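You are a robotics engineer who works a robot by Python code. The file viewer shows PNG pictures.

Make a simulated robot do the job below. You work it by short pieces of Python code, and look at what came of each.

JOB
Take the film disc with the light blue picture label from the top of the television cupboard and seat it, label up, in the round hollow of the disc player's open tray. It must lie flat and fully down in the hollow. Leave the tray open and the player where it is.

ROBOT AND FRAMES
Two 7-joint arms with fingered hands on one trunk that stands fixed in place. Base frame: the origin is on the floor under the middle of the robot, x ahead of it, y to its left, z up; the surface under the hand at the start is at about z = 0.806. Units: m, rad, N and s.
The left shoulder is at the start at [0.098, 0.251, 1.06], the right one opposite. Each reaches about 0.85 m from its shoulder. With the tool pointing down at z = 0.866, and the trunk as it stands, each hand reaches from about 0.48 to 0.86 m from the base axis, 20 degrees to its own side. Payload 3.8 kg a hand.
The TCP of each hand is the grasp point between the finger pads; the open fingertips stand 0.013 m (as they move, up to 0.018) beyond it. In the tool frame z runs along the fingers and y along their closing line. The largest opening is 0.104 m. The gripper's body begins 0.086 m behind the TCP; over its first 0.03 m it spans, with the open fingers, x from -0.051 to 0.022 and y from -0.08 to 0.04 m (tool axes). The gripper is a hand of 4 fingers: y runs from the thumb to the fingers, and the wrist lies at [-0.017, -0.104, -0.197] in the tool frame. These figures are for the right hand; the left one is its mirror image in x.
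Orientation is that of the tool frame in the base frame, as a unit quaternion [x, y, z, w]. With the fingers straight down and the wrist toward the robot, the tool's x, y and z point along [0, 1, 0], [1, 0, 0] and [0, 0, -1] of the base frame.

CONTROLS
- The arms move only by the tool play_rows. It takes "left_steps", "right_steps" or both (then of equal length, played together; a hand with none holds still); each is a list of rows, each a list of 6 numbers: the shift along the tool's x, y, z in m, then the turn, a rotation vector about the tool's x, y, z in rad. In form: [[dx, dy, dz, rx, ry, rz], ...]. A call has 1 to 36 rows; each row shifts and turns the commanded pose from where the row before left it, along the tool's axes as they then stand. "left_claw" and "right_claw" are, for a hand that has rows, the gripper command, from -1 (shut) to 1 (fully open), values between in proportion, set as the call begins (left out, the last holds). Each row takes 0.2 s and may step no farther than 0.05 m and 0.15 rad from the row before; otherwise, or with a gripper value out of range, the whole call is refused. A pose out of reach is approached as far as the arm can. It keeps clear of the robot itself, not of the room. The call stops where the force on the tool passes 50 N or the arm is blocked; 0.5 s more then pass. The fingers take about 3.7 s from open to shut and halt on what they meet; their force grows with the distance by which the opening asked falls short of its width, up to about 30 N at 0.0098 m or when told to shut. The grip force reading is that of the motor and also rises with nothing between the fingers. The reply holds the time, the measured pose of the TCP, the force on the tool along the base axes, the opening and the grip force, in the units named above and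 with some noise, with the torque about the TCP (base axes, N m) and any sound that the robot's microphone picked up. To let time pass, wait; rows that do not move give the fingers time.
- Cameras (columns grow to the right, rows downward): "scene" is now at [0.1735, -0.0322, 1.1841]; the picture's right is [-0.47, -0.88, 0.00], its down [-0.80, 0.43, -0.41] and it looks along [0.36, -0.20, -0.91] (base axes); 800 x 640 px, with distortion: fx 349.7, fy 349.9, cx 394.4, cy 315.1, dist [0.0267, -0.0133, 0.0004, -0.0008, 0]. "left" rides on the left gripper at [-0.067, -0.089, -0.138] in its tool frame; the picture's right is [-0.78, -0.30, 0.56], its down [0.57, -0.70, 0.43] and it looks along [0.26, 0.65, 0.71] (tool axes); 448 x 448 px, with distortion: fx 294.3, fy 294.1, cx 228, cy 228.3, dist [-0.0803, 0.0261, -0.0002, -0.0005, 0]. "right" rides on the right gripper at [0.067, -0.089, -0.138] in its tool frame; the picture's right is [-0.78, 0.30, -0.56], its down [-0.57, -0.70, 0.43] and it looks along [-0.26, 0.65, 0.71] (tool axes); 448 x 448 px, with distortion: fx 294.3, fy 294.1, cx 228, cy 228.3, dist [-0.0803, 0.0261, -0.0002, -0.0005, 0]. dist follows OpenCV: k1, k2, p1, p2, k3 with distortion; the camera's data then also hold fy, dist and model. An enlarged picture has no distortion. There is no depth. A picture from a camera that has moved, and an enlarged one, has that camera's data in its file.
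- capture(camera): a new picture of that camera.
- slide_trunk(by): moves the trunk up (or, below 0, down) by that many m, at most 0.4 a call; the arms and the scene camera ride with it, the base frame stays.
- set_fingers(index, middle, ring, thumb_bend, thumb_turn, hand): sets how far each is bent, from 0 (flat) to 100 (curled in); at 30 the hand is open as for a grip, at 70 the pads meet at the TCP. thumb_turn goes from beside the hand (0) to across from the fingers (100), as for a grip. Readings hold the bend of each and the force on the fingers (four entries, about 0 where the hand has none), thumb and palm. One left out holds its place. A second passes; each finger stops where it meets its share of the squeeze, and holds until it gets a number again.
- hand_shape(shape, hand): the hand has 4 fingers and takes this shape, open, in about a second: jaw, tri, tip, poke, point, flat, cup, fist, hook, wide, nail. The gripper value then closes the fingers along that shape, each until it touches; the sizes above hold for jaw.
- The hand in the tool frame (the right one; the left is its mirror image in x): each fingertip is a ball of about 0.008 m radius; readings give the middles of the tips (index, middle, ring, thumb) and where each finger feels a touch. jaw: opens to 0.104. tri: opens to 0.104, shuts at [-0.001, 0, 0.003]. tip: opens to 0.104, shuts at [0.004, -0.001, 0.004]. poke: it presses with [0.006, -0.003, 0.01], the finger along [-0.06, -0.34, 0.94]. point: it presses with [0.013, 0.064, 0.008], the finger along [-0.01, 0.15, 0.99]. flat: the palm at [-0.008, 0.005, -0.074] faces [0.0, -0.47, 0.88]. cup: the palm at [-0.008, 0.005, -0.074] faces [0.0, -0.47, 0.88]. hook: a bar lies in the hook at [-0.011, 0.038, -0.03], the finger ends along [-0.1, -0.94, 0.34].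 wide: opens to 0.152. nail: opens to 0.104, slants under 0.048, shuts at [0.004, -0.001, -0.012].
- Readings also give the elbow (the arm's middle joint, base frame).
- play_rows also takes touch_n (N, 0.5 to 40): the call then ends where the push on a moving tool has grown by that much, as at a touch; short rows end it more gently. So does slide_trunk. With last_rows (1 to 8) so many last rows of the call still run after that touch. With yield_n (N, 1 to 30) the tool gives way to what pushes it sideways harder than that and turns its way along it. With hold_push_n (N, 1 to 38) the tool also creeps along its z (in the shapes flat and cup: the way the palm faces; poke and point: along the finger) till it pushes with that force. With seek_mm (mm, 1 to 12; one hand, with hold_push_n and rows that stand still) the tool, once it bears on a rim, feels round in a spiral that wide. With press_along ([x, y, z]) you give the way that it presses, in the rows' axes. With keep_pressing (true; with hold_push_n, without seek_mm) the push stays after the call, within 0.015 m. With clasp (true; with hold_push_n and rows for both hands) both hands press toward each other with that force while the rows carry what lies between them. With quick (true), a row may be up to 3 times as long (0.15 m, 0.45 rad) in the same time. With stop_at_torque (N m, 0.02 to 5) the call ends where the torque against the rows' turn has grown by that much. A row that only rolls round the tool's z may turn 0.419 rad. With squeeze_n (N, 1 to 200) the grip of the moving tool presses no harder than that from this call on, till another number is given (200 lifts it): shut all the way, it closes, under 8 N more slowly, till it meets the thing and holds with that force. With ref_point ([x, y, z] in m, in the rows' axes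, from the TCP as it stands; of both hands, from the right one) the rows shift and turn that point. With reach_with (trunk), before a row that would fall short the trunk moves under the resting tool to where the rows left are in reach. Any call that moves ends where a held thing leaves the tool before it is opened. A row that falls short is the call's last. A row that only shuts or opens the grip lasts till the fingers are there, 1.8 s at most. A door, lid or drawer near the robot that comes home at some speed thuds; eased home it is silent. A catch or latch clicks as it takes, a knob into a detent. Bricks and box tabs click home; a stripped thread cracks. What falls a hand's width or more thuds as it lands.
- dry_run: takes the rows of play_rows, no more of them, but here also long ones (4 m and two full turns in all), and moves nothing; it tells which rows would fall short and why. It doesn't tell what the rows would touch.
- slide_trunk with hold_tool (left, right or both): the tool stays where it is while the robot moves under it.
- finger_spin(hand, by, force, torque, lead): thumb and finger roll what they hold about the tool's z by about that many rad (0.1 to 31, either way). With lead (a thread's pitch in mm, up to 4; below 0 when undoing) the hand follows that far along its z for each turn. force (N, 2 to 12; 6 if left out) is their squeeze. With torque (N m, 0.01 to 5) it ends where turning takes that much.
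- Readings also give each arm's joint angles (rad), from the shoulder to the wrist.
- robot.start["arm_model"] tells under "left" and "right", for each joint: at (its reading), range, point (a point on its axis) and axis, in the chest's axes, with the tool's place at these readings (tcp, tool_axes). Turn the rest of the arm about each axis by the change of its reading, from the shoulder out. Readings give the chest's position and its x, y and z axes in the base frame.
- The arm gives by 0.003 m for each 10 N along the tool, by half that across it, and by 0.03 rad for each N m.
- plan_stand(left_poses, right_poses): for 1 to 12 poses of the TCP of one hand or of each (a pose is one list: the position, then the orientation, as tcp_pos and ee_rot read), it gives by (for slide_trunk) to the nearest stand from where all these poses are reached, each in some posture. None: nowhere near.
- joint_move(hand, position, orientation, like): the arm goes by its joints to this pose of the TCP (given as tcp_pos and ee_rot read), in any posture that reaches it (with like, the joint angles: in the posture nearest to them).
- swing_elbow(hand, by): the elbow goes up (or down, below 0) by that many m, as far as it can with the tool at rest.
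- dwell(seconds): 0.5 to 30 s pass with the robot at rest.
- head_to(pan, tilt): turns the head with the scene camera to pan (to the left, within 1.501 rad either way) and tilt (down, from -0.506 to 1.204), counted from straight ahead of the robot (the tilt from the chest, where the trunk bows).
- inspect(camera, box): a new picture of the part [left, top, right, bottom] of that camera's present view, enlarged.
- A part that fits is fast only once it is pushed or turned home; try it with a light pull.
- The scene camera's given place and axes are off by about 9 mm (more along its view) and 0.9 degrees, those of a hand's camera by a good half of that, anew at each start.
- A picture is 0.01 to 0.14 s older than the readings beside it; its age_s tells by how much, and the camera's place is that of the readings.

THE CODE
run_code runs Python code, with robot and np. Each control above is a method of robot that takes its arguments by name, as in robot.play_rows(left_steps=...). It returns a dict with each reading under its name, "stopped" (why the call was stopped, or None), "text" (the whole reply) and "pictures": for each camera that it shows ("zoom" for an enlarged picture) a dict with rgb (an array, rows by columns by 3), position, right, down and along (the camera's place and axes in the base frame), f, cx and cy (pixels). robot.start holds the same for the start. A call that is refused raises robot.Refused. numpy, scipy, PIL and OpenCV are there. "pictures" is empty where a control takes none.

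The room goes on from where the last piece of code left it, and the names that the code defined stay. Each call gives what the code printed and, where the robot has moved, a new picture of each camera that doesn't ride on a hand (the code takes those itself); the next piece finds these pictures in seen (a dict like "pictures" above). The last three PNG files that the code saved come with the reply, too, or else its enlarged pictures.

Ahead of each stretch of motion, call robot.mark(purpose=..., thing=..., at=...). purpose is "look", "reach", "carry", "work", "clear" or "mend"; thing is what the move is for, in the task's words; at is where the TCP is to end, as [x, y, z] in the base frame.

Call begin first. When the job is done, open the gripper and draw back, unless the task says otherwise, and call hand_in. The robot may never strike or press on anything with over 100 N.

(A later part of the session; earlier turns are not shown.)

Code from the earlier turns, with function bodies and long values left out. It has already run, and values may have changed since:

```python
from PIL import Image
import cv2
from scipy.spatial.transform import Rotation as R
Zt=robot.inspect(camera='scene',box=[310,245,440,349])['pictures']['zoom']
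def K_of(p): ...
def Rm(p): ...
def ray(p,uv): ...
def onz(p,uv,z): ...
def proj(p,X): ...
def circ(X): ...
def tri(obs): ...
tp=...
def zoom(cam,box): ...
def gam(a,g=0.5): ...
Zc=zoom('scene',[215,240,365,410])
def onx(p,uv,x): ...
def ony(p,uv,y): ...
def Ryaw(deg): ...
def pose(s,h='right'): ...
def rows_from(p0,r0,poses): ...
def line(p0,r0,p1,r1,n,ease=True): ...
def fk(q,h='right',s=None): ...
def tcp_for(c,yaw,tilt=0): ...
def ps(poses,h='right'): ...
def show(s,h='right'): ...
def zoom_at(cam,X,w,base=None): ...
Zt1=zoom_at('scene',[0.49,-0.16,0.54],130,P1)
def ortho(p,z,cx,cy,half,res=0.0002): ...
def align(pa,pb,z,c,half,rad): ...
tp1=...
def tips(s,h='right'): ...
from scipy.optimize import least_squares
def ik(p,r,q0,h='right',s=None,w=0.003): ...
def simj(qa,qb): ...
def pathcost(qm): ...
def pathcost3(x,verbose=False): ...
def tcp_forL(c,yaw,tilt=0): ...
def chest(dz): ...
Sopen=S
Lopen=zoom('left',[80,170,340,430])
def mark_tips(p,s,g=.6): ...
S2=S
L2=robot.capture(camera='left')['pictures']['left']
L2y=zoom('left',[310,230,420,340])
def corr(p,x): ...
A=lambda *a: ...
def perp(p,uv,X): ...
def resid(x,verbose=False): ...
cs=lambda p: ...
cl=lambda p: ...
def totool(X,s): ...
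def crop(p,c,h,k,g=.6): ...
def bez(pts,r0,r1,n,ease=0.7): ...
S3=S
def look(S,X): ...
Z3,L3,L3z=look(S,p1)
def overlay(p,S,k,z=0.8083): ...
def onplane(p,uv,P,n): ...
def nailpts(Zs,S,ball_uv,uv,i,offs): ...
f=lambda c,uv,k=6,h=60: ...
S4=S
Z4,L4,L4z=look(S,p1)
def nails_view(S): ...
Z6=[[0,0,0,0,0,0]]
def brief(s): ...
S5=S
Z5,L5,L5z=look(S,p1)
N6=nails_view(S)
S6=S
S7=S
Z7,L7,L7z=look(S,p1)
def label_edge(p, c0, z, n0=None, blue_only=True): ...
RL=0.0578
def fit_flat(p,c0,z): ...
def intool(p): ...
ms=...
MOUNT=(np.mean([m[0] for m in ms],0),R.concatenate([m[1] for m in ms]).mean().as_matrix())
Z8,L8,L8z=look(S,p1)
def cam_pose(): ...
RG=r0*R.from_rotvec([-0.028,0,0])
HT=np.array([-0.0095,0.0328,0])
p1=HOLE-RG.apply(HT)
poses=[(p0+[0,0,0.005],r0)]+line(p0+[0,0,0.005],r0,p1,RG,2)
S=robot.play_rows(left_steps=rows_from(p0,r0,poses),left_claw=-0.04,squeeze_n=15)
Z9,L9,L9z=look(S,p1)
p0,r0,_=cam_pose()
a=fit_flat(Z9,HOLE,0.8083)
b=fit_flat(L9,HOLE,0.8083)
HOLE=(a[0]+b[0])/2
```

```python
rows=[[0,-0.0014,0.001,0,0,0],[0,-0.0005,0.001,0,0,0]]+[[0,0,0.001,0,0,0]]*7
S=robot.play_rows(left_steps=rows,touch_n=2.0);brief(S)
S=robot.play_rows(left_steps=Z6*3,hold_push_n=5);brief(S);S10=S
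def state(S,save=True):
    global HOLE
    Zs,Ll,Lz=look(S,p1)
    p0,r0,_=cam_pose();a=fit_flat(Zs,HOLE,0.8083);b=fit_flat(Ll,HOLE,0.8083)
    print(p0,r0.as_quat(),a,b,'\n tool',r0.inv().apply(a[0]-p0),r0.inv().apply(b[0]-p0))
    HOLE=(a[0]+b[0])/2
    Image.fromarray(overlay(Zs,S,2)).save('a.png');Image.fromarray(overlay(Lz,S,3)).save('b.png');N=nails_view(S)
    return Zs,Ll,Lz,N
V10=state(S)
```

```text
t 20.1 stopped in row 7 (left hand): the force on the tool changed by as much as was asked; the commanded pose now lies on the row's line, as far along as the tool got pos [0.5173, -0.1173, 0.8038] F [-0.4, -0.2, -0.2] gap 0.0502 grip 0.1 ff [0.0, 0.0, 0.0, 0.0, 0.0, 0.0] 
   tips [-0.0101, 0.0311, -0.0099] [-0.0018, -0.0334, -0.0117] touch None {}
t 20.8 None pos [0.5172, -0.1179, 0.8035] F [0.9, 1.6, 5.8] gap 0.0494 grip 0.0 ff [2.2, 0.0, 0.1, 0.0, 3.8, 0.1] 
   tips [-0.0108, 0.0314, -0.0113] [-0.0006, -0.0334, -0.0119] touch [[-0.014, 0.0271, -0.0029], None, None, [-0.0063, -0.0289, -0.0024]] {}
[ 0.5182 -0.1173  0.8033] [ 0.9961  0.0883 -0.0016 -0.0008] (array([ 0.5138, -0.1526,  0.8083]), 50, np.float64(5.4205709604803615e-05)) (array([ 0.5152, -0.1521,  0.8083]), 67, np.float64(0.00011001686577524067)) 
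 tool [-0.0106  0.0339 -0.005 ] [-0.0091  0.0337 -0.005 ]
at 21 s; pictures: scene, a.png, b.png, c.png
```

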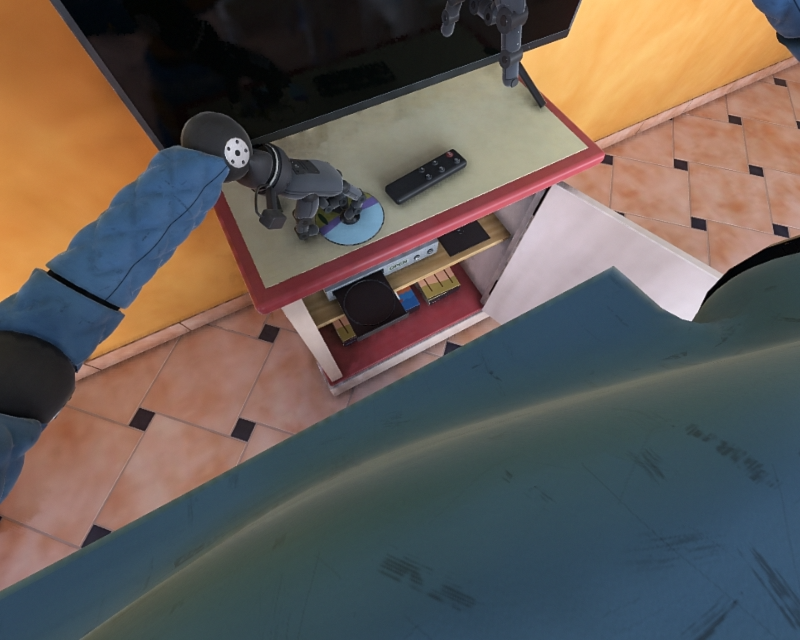

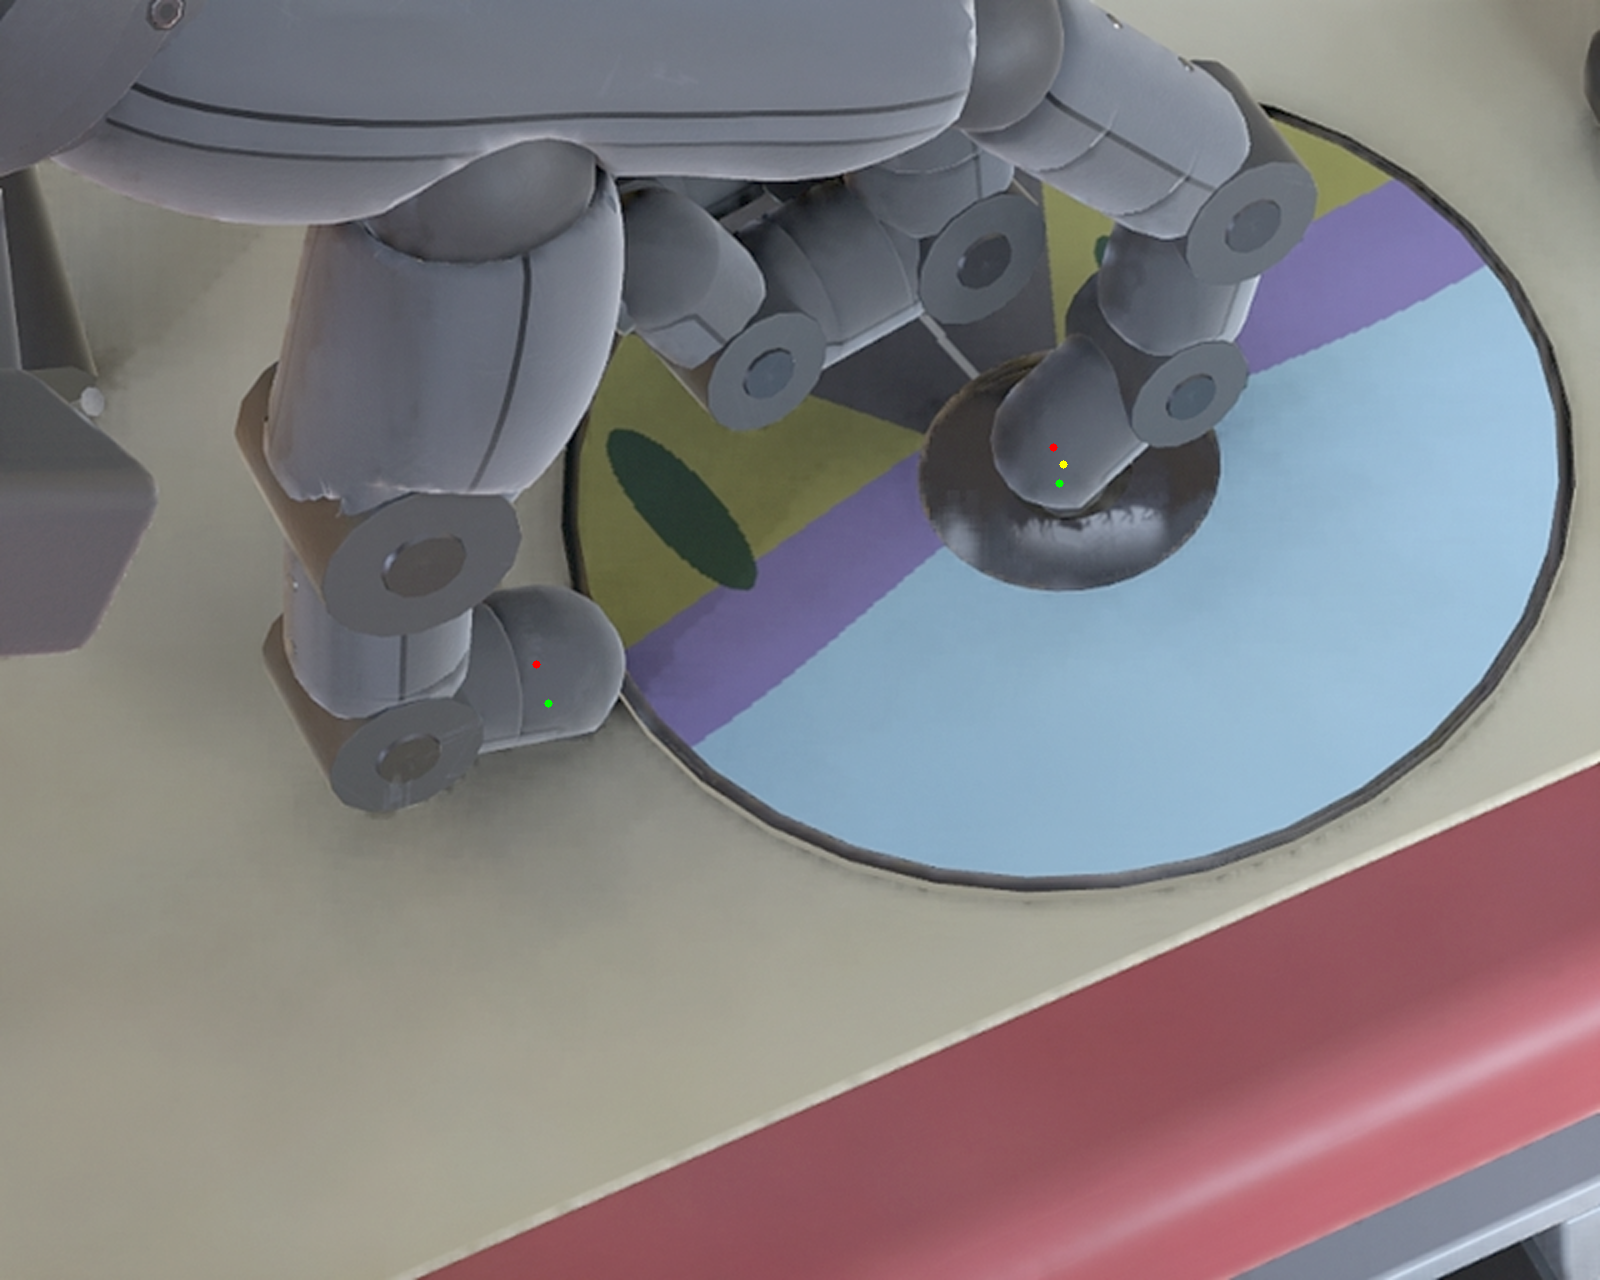

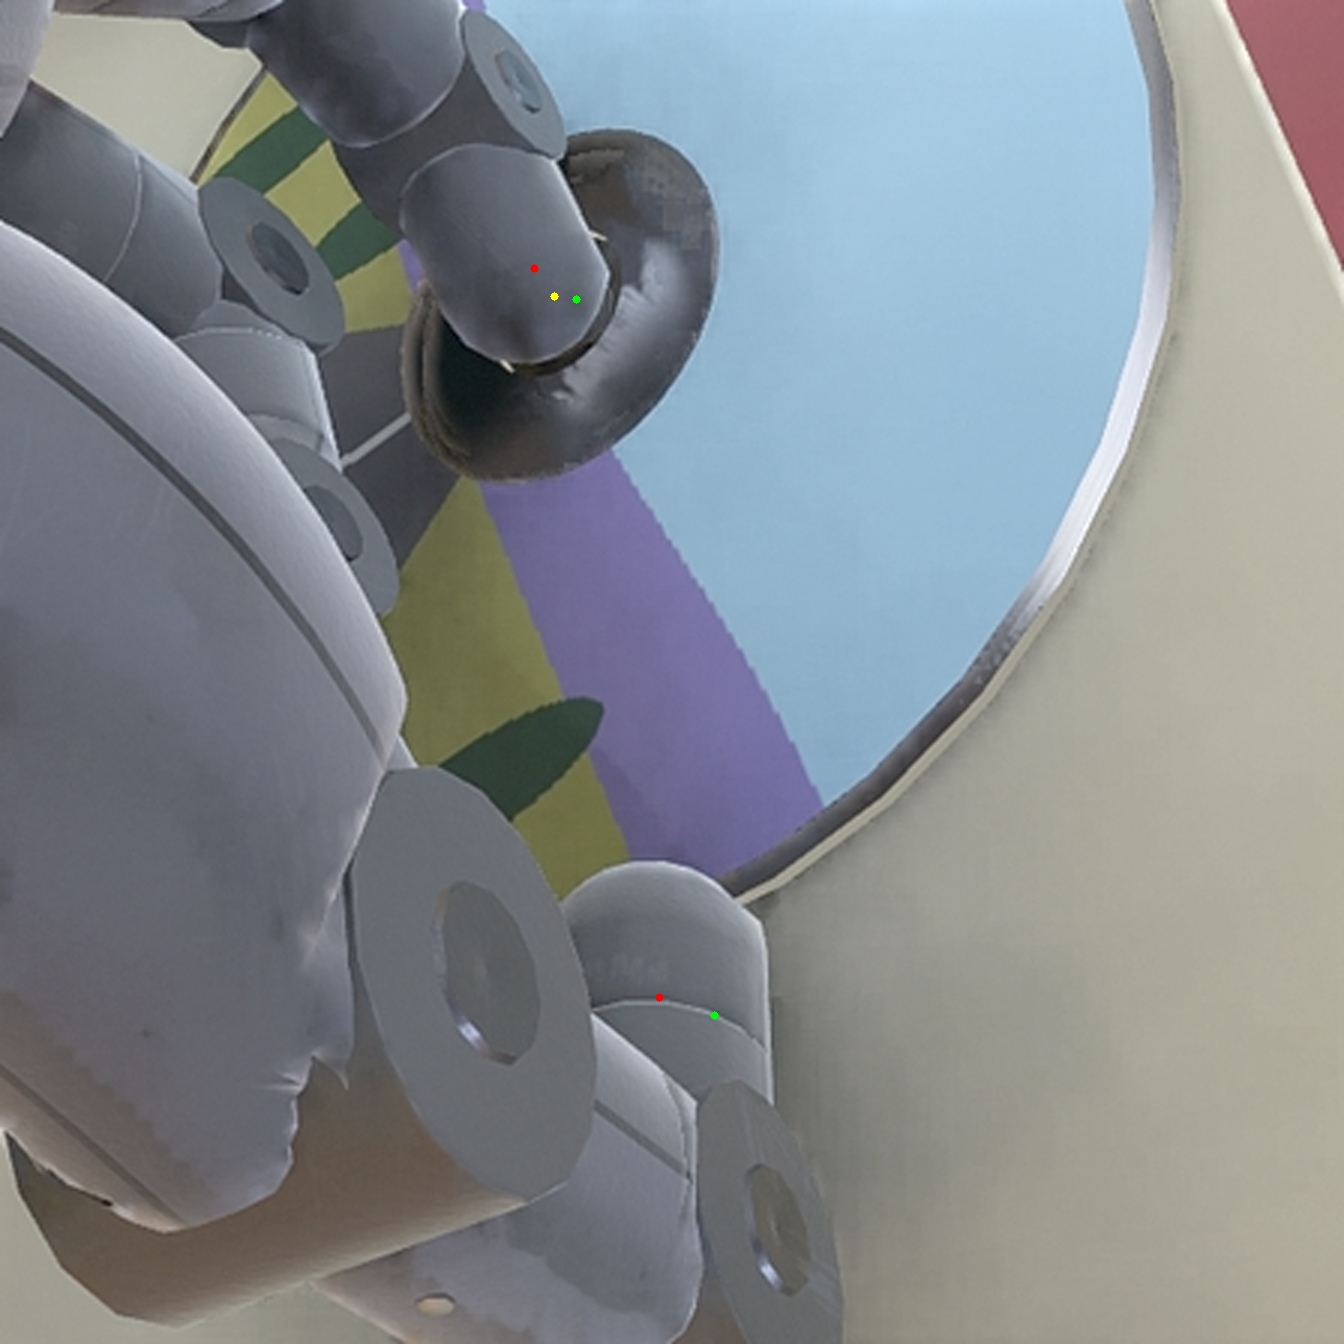

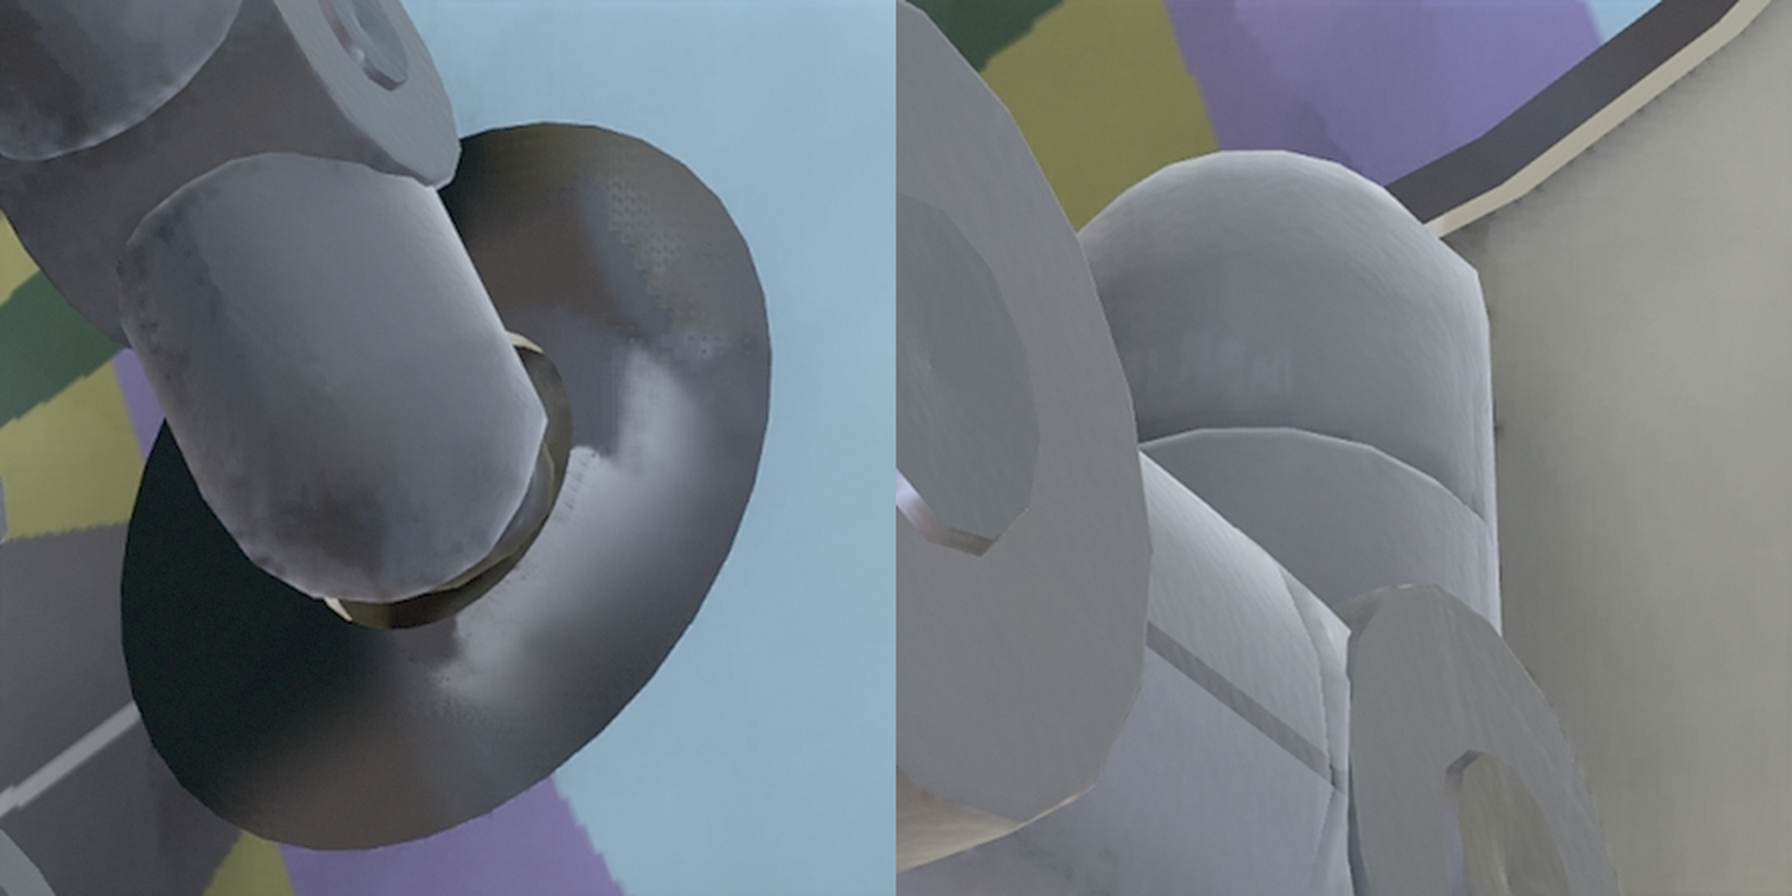

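```python
S=robot.play_rows(left_steps=Z6*2,left_claw=-1,squeeze_n=6,hold_push_n=5);brief(S);S11=S
V11=state(S)
```

```text
t 22.1 None pos [0.5176, -0.1173, 0.8025] F [-0.2, -0.8, 4.6] gap 0.0451 grip 6.1 ff [8.9, 0.0, 0.1, 0.0, 7.0, 0.0] 
   tips [-0.0094, 0.0299, -0.012] [0.0002, -0.0317, -0.0129] touch [[-0.0093, 0.0255, -0.0041], None, None, [-0.0059, -0.0266, -0.004]] {}
[ 0.5168 -0.118   0.8033] [ 0.996   0.0891 -0.0023  0.0003] (array([ 0.5127, -0.1533,  0.8083]), 48, np.float64(6.558513564413823e-05)) (array([ 0.5132, -0.1536,  0.8083]), 66, np.float64(0.000138535739562861)) 
 tool [-0.0103  0.034  -0.005 ] [-0.0099  0.0344 -0.005 ]
at 22 s; pictures: scene, a.png, b.png, c.png
```

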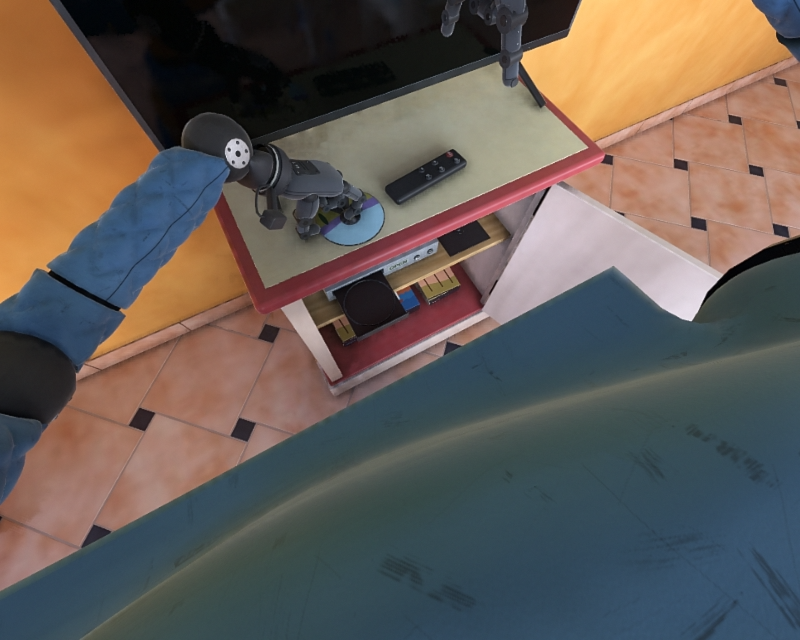

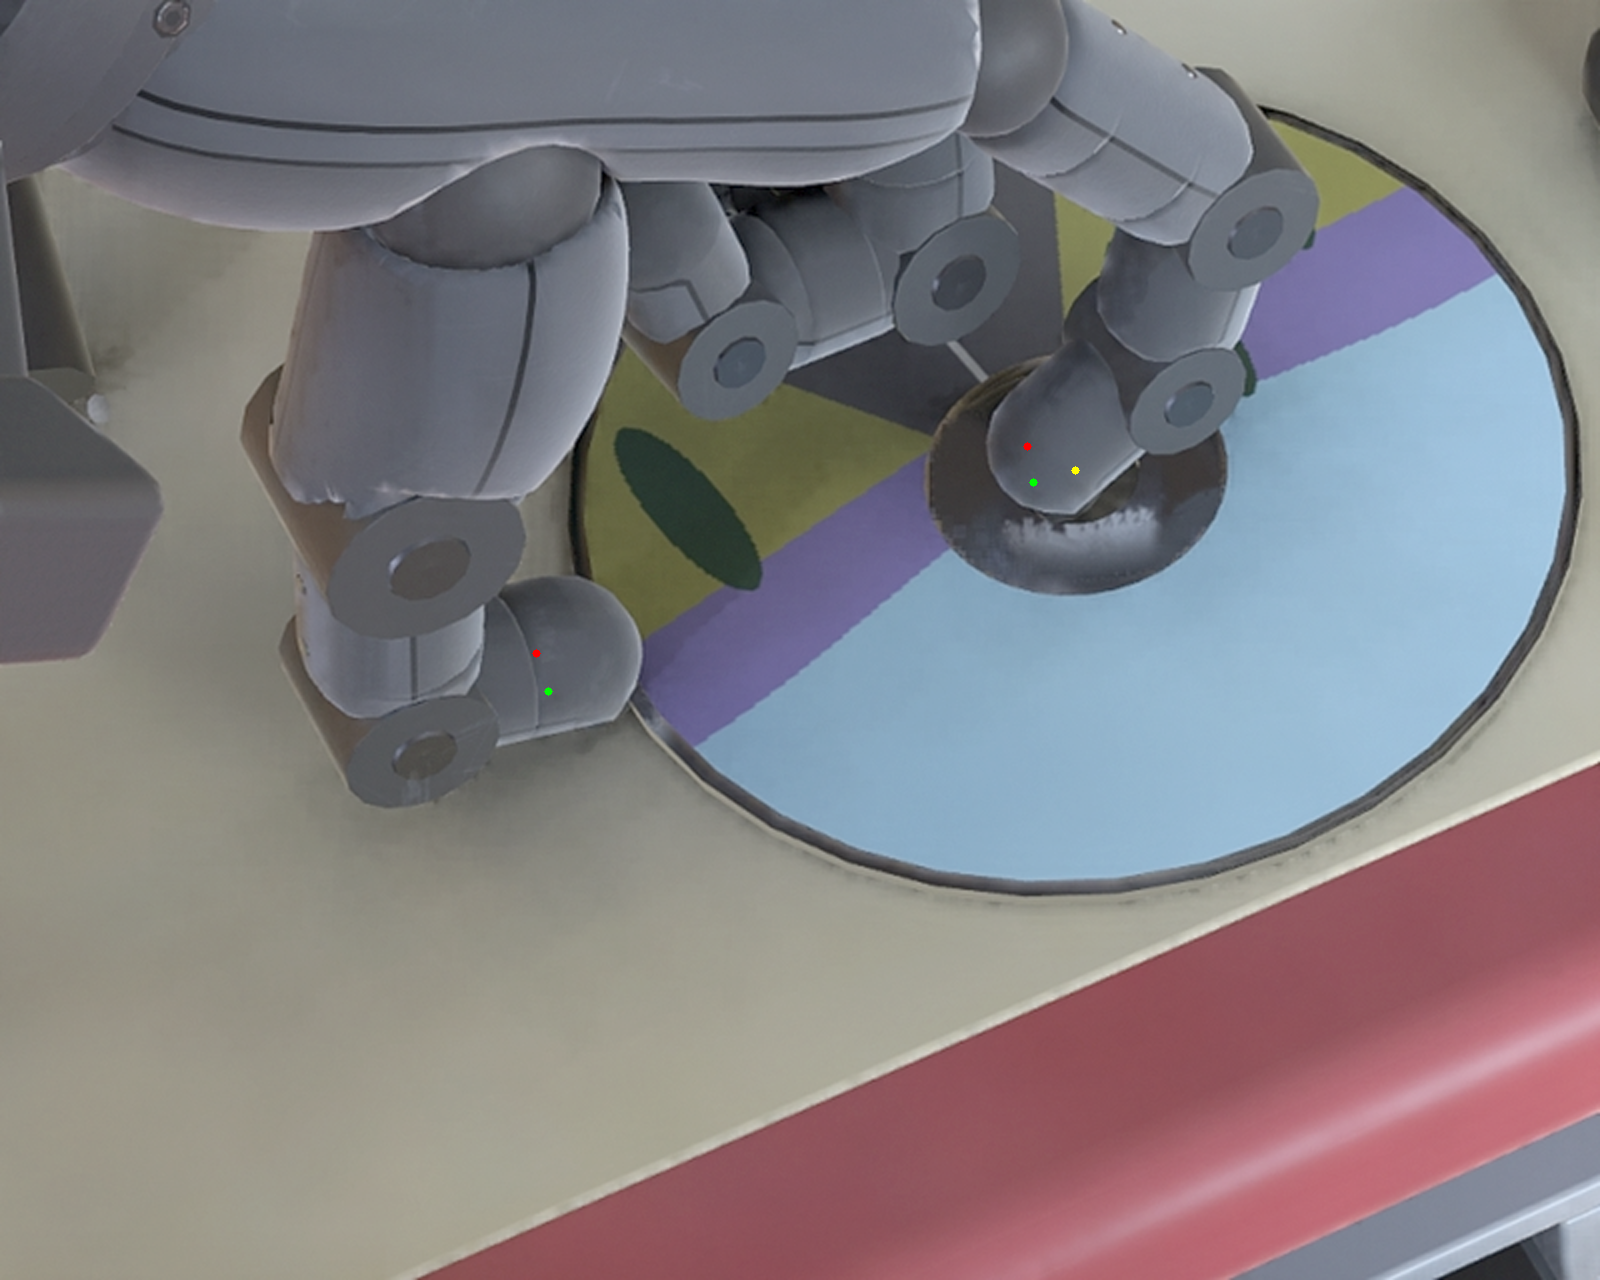

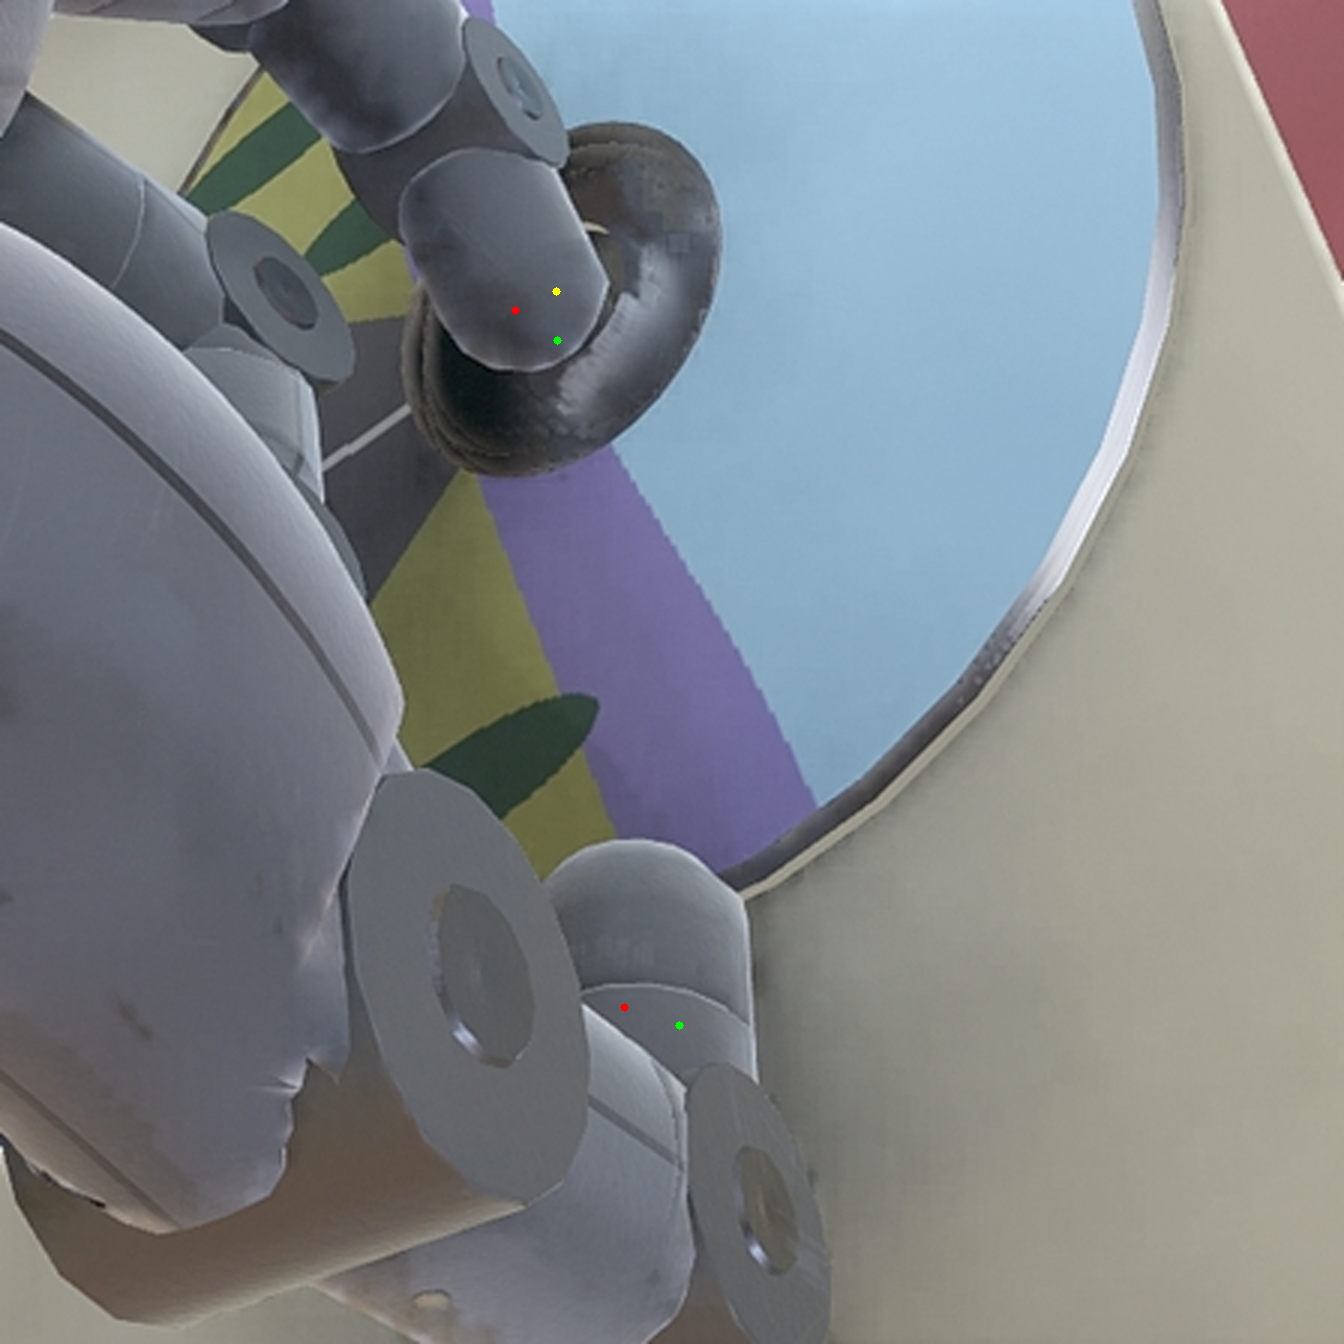

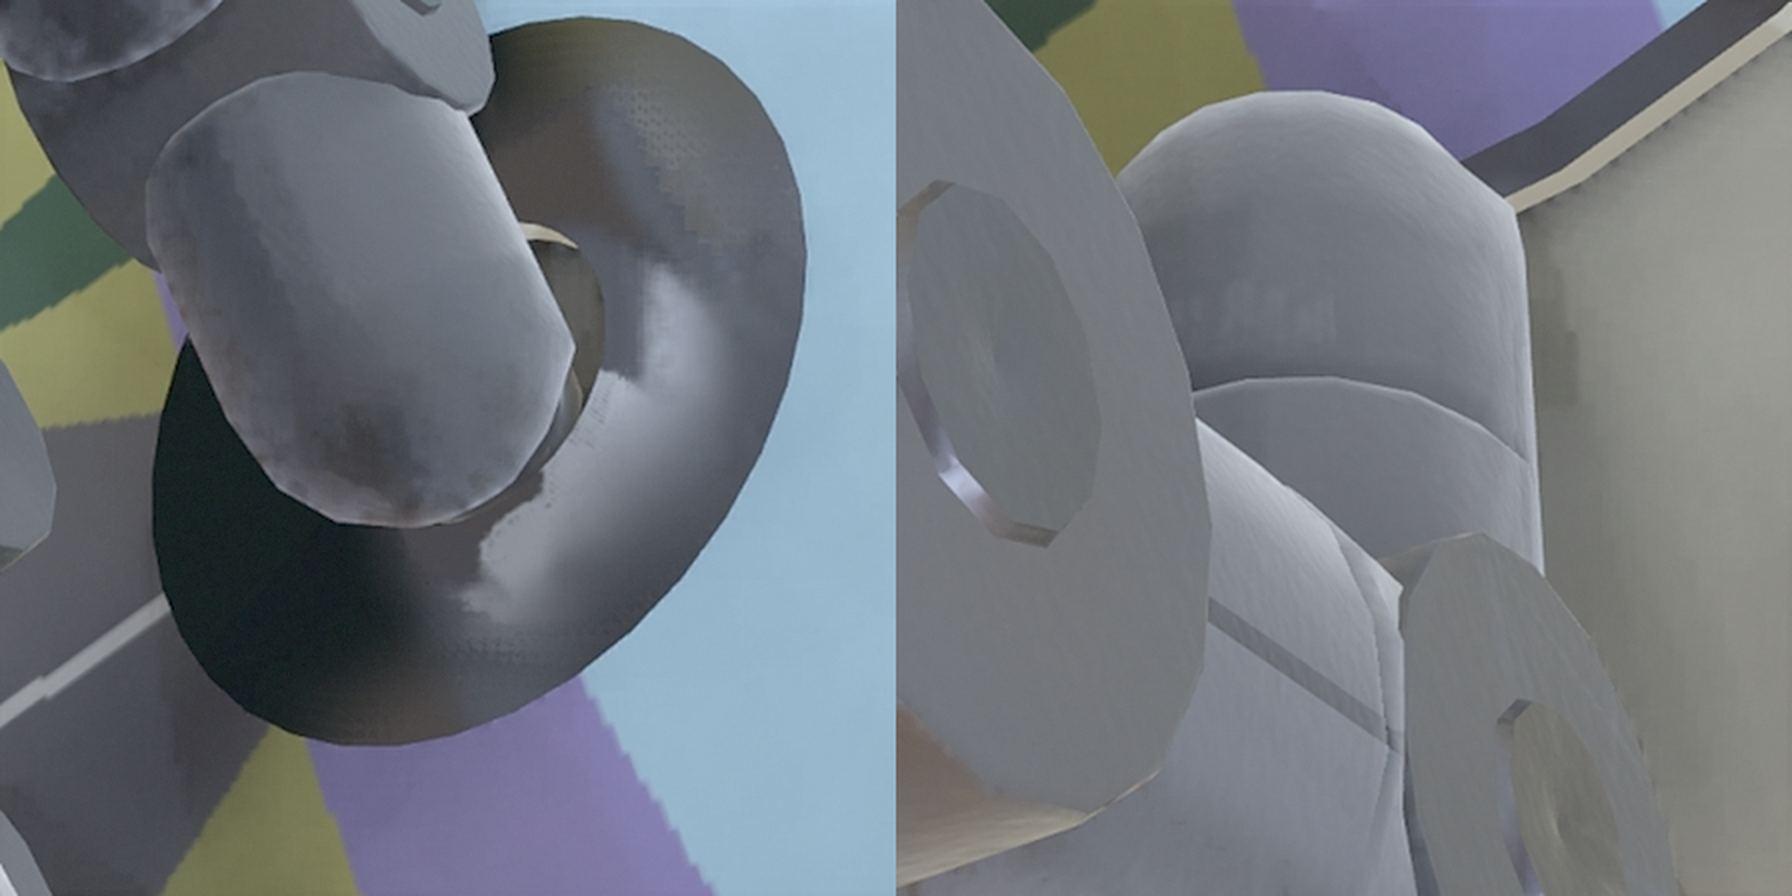

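```python
robot.mark(purpose='carry',thing='film disc with the light blue picture label',at=[0.456,-0.136,0.522])
S=robot.play_rows(left_steps=[[0,0,-d,0,0,0] for d in (0.003,0.005,0.006,0.004)]);brief(S);S12=S
def fit3d(cams,c0,n0=(0,0)):
    x=np.r_[c0,n0]
    for it in range(2):
        UV=[label_edge(p,x[:3],x[2]) for p in cams]
        def f(x):
            n=np.array([-x[3],-x[4],1.]);n/=np.linalg.norm(n)
            return np.concatenate([np.linalg.norm(onplane(p,uv,x[:3],n)-x[:3],axis=1)-RL for p,uv in zip(cams,UV) if len(uv)])
        o=least_squares(f,x,loss='soft_l1',f_scale=0.0002,x_scale=[.001,.001,.001,.01,.01]);x=o.x
    return x,[len(u) for u in UV],np.median(np.abs(o.fun))
print('on table',fit3d([V10[0],V10[1]],HOLE),fit3d([V10[1]],HOLE),fit3d([V11[1]],HOLE))
p0,r0,L12=cam_pose();Z12,_,L12z=look(S,p0)
c0=p0+r0.apply([-0.01,0.034,-0.005]);print(p0,c0)
print(fit3d([Z12,L12],c0),fit3d([L12],c0))
Image.fromarray(gam(Z12['rgb'],.7)).save('a.png')
Image.fromarray(np.hstack([V11[1]['rgb'],L12['rgb']])).resize((1792,896),Image.LANCZOS).save('b.png')
```

```text
t 23.4 None pos [0.5177, -0.1163, 0.8175] F [-0.3, 0.0, -0.2] gap 0.0461 grip 6.8 ff [5.7, 0.1, 0.0, 0.0, 5.2, 0.0] 
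   tips [-0.01, 0.0302, -0.011] [-0.0004, -0.032, -0.0129] touch [[-0.0081, 0.0259, -0.0038], None, None, [-0.0061, -0.0275, -0.0042]] {}
on table (array([ 0.5155, -0.1537,  0.8062,  0.0058, -0.0155]), [48, 67], np.float64(0.00015248163434510714)) (array([ 0.5147, -0.1496,  0.8115,  0.0054,  0.017 ]), [65], np.float64(9.409287174249464e-05)) (array([ 0.5129, -0.1515,  0.8108,  0.0038,  0.007 ]), [66], np.float64(7.129147168705857e-05))
[ 0.5167 -0.117   0.8197] [ 0.5129 -0.1523  0.8246]
(array([ 0.5135, -0.1538,  0.8221,  0.0028, -0.0119]), [41, 68], np.float64(0.00024797592313383077)) (array([ 0.5124, -0.1484,  0.829 ,  0.0058,  0.0324]), [65], np.float64(0.0001395914519492364))
at 23 s; pictures: scene, a.png, b.png
```

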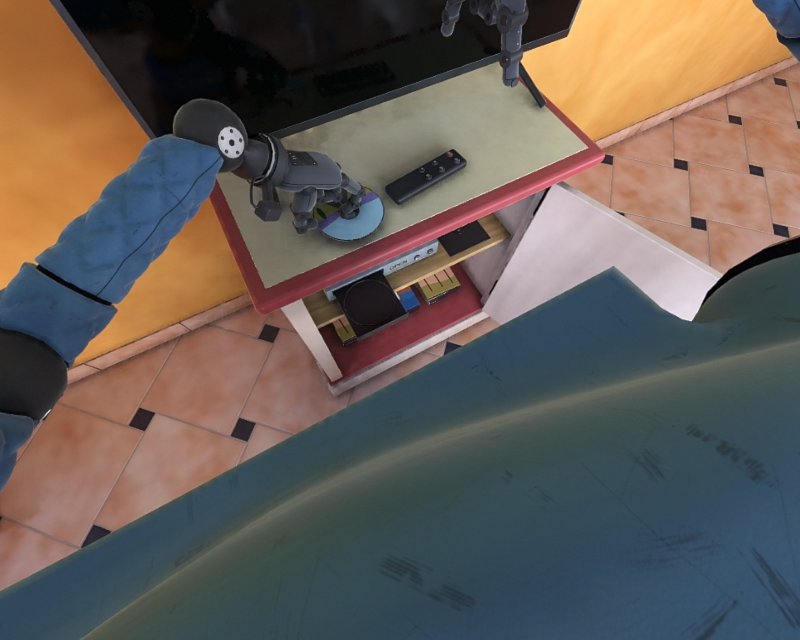

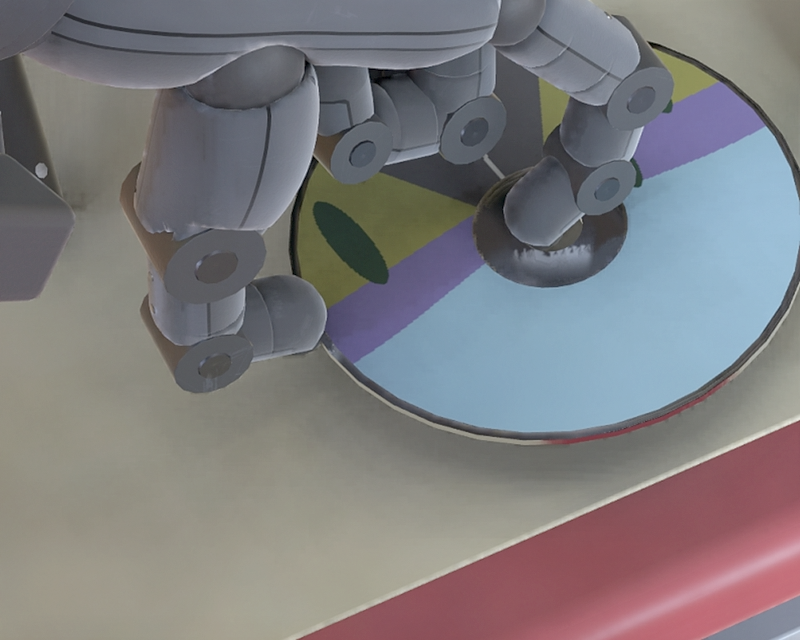

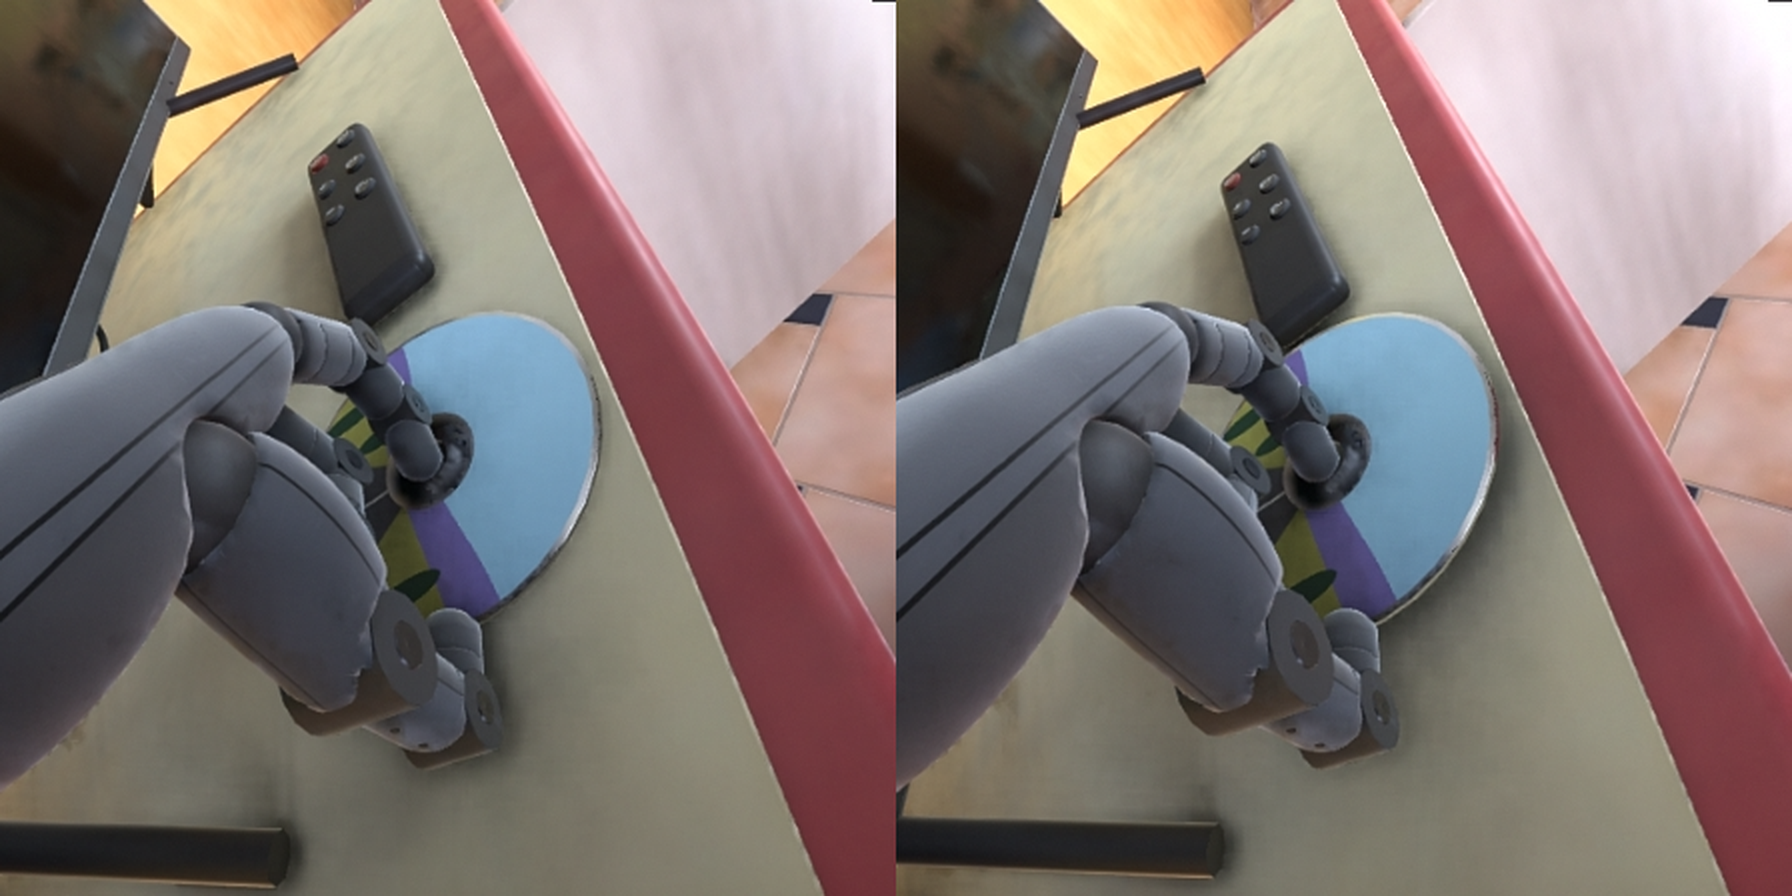

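```python
ringL=A((1130-896,249),(1216-896,285),(1282-896,342),(1329-896,409),(1353-896,490),(1354-896,573),(1335-896,655))/2
for z in (0.52,0.524,0.528):
    print(z,circ(onz(cs(Zt),tp,z))[:2],circ(onz(cs(Zt1),tp1,z))[:2],circ(onz(cl(L2y),ringL,z))[:2])
print('top edge',onz(cl(L2y),A((968-896,0),(1398-896,895))/2,0.79), 'slab lower edge',onx(cs(Zc),[(510,141)],0.42))
DT=np.array([-0.010,0.034,-0.005])
def at_disc(c,yaw): r=Ryaw(yaw);return np.array(c)-r.apply(DT),r
from scipy.interpolate import BSpline
def spline(ctrl,n,ease=0.8):
    ctrl=np.array(ctrl,float);k=min(3,len(ctrl)-1)
    kn=np.r_[[0]*k,np.linspace(0,1,len(ctrl)-k+1),[1]*k];B=BSpline(kn,ctrl,k)
    T=np.linspace(0,1,400);C=B(T);s=np.r_[0,np.cumsum(np.linalg.norm(np.diff(C[:,:3],axis=0),axis=1))]
    u=np.arange(1,n+1)/n;u=(1-ease)*u+ease*(3*u**2-2*u**3)
    return B(np.interp(u*s[-1],s,T))
p0,r0,_=cam_pose();c0=p0+r0.apply(DT)
C=spline([[*c0,-80],[0.46,-0.145,0.845,-77],[0.375,-0.135,0.848,-71],[0.33,-0.13,0.843,-66],[0.328,-0.13,0.80,-60],[0.333,-0.135,0.75,-52],[0.338,-0.14,0.695,-42]],18)
print(C)
poses1=[at_disc(c[:3],c[3]) for c in C];rows1=rows_from(p0,r0,poses1)
print(np.linalg.norm(np.array(rows1)[:,:3],axis=1).max(),robot.dry_run(left_steps=rows1)['text'])
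for yaw in (-10,-20,-30): print(yaw,ps([at_disc([0.338,-0.14,0.565],-42),at_disc([0.483,-0.159,0.525],yaw)],'left'),robot.dry_run(left_steps=rows_from(p0,r0,poses1+[at_disc([0.338,-0.14,0.565],-42),at_disc([0.483,-0.159,0.525],yaw)]))['text'].split('\n')[0])
Pn=cs(robot.capture(camera='scene')['pictures']['scene']);w=p0+r0.apply([0.017,-0.104,-0.197]);print(proj(Pn,w),[np.linalg.norm(perp(Pn,uv,w)) for uv in ((174,122),(205,99),(248,135),(235,160),(150,143))])
```

```text
0.52 (array([ 0.4846, -0.1579]), np.float64(0.06395538501115106)) (array([ 0.4846, -0.1592]), np.float64(0.06400657636628833)) (array([ 0.485 , -0.1573]), np.float64(0.06258210938421394))
0.524 (array([ 0.4827, -0.1571]), np.float64(0.06356835166371386)) (array([ 0.4827, -0.1585]), np.float64(0.06367557203685473)) (array([ 0.4842, -0.1559]), np.float64(0.06205082149697007))
0.528 (array([ 0.4809, -0.1563]), np.float64(0.06318131831627612)) (array([ 0.4809, -0.1578]), np.float64(0.0633445677074216)) (array([ 0.4835, -0.1545]), np.float64(0.06151953360971878))
top edge [[ 0.4207 -0.1146  0.79  ]
 [ 0.4173 -0.0259  0.79  ]] slab lower edge [[ 0.42   -0.0538  0.7836]]
[[  0.5074  -0.1515   0.8267 -79.6847]
 [  0.4978  -0.1502   0.8301 -79.1269]
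 [  0.4845  -0.1485   0.8341 -78.333 ]
 [  0.468   -0.1463   0.8384 -77.3053]
 [  0.4486  -0.1438   0.8422 -76.0444]
 [  0.4269  -0.1412   0.8449 -74.5513]
 [  0.4035  -0.1384   0.8463 -72.8251]
 [  0.3789  -0.1355   0.8463 -70.8467]
 [  0.3539  -0.1327   0.8443 -68.4239]
 [  0.3334  -0.1305   0.8314 -64.7595]
 [  0.3293  -0.1306   0.8072 -60.9013]
 [  0.3302  -0.132    0.7837 -57.2964]
 [  0.3319  -0.1339   0.7618 -53.7409]
 [  0.3337  -0.1357   0.742  -50.3761]
 [  0.3353  -0.1373   0.7249 -47.3805]
 [  0.3365  -0.1385   0.7111 -44.9028]
 [  0.3375  -0.1395   0.7009 -43.0708]
 [  0.338   -0.14     0.695  -42.    ]]
0.026711228974337177 every row is in reach
left fingertips at the last pose, as now bent (base frame): [[0.336, -0.137, 0.698], [0.326, -0.1, 0.745], [0.336, -0.084, 0.751], [0.296, -0.088, 0.699]]
-10 by: -0.1 left hand would fall short: row 20 (row 20: the arm would meet the robot's body; short by 0.067 m and 0.262 rad; the last pose is in reach with the trunk moved by -0.1 m; with reach_with the robot looks for a place from which the rows are in reach)
-20 by: -0.1 left hand would fall short: row 20 (row 20: the arm would meet the robot's body; short by 0.054 m and 0.14 rad; the last pose is in reach with the trunk moved by -0.1 m; with reach_with the robot looks for a place from which the rows are in reach)
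-30 by: -0.1 left hand would fall short: row 20 (row 20: the arm would meet the robot's body; short by 0.043 m and 0.052 rad; the last pose is in reach with the trunk moved by -0.1 m; with reach_with the robot looks for a place from which the rows are in reach)
[[210.685 135.703]] [np.float64(0.033803801307478565), np.float64(0.03397942094736142), np.float64(0.03803095107820976), np.float64(0.031245378636423106), np.float64(0.05800642054885644)]
at 23 s; pictures: scene
```

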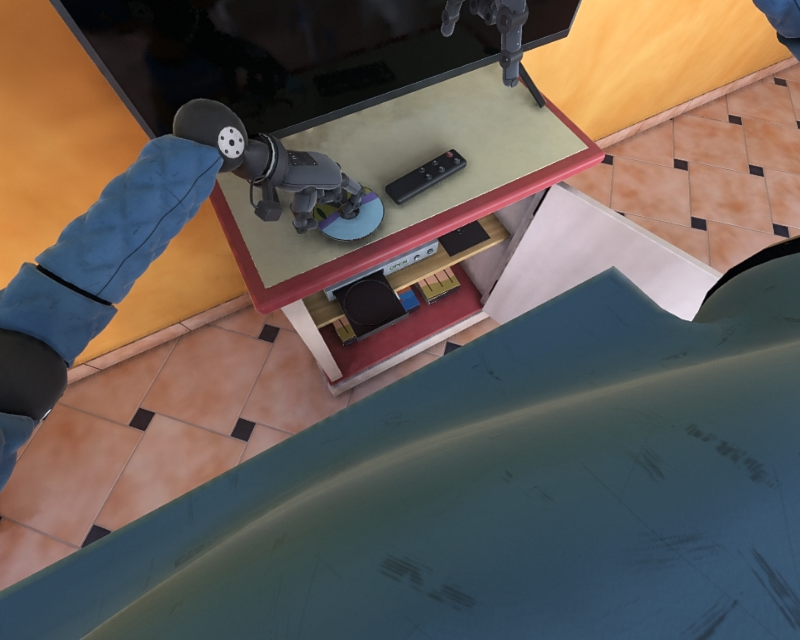

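```python
S=robot.play_rows(left_steps=rows1);brief(S)
ok=lambda S:S['stopped'] is None and 0.042<S['left_finger_gap']<0.049 and S['left_finger forces'][0]>2.5
if ok(S):
    S=robot.slide_trunk(by=-0.12);brief(S)
show(S,'left');print(S['right_tcp_pos'])
p0,r0,L13=cam_pose();print(p0,r0.as_quat(),p0+r0.apply(DT))
Image.fromarray(gam(L13['rgb'],.7)).resize((1344,1344),Image.LANCZOS).save('b.png')
```

```text
t 27.2 None pos [0.3203, -0.1101, 0.6875] F [-1.3, -0.4, 0.3] gap 0.0462 grip 5.7 ff [5.6, 0.2, 0.0, 0.0, 5.2, 0.0] 
   tips [-0.01, 0.0302, -0.011] [-0.0004, -0.032, -0.0129] touch [[-0.0084, 0.0259, -0.0043], None, None, [-0.006, -0.0269, -0.0047]] {}
t 29.2 None pos [0.3219, -0.1091, 0.5679] F [-0.4, -0.2, -0.5] gap 0.0462 grip 6.2 ff [5.7, 0.1, 0.0, 0.1, 5.2, 0.0] 
   tips [-0.01, 0.0302, -0.011] [-0.0004, -0.032, -0.0129] touch [[-0.0083, 0.0266, -0.0041], None, None, [-0.0058, -0.0268, -0.0035]] {}
t 29.2 stopped None
  left_tcp_pos [0.3219, -0.1091, 0.5679]
  left_ee_rot [0.915, 0.404, 0.0, 0.0]
  left_ft_force [-0.4, -0.2, -0.5]
  left_torque [0.02, -0.03, -0.01]
  left_finger_gap 0.0462
  left_grip_force 6.2
  left_shape nail
  left_bend [62.0, 100.0, 100.0, 41.0, 100.0]
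  left_finger forces [5.7, 0.1, 0.0, 0.1, 5.2, 0.0]
  left_fingertips [[-0.01, 0.0302, -0.011], [0.0104, -0.002, -0.0577], [0.0297, -0.0058, -0.0638], [-0.0004, -0.032, -0.0129]]
  left_touch [[-0.0083, 0.0266, -0.0041], None, None, [-0.0058, -0.0268, -0.0035]]
  left_joint angles [0.201, 0.031, -1.068, 1.84, -0.213, -1.189, 0.346]
  left_elbow [0.1117, 0.232, 0.7265]
  trunk travel left (down, up) [-0.204, 0.552]
  chest position [0.0855, -0.0013, 1.053]
[0.4873, -0.3427, 0.9134]
[ 0.3203 -0.1085  0.5686] [ 0.915   0.4036 -0.0007  0.0007] [ 0.3387 -0.1388  0.5736]
at 29 s; pictures: scene, b.png
```

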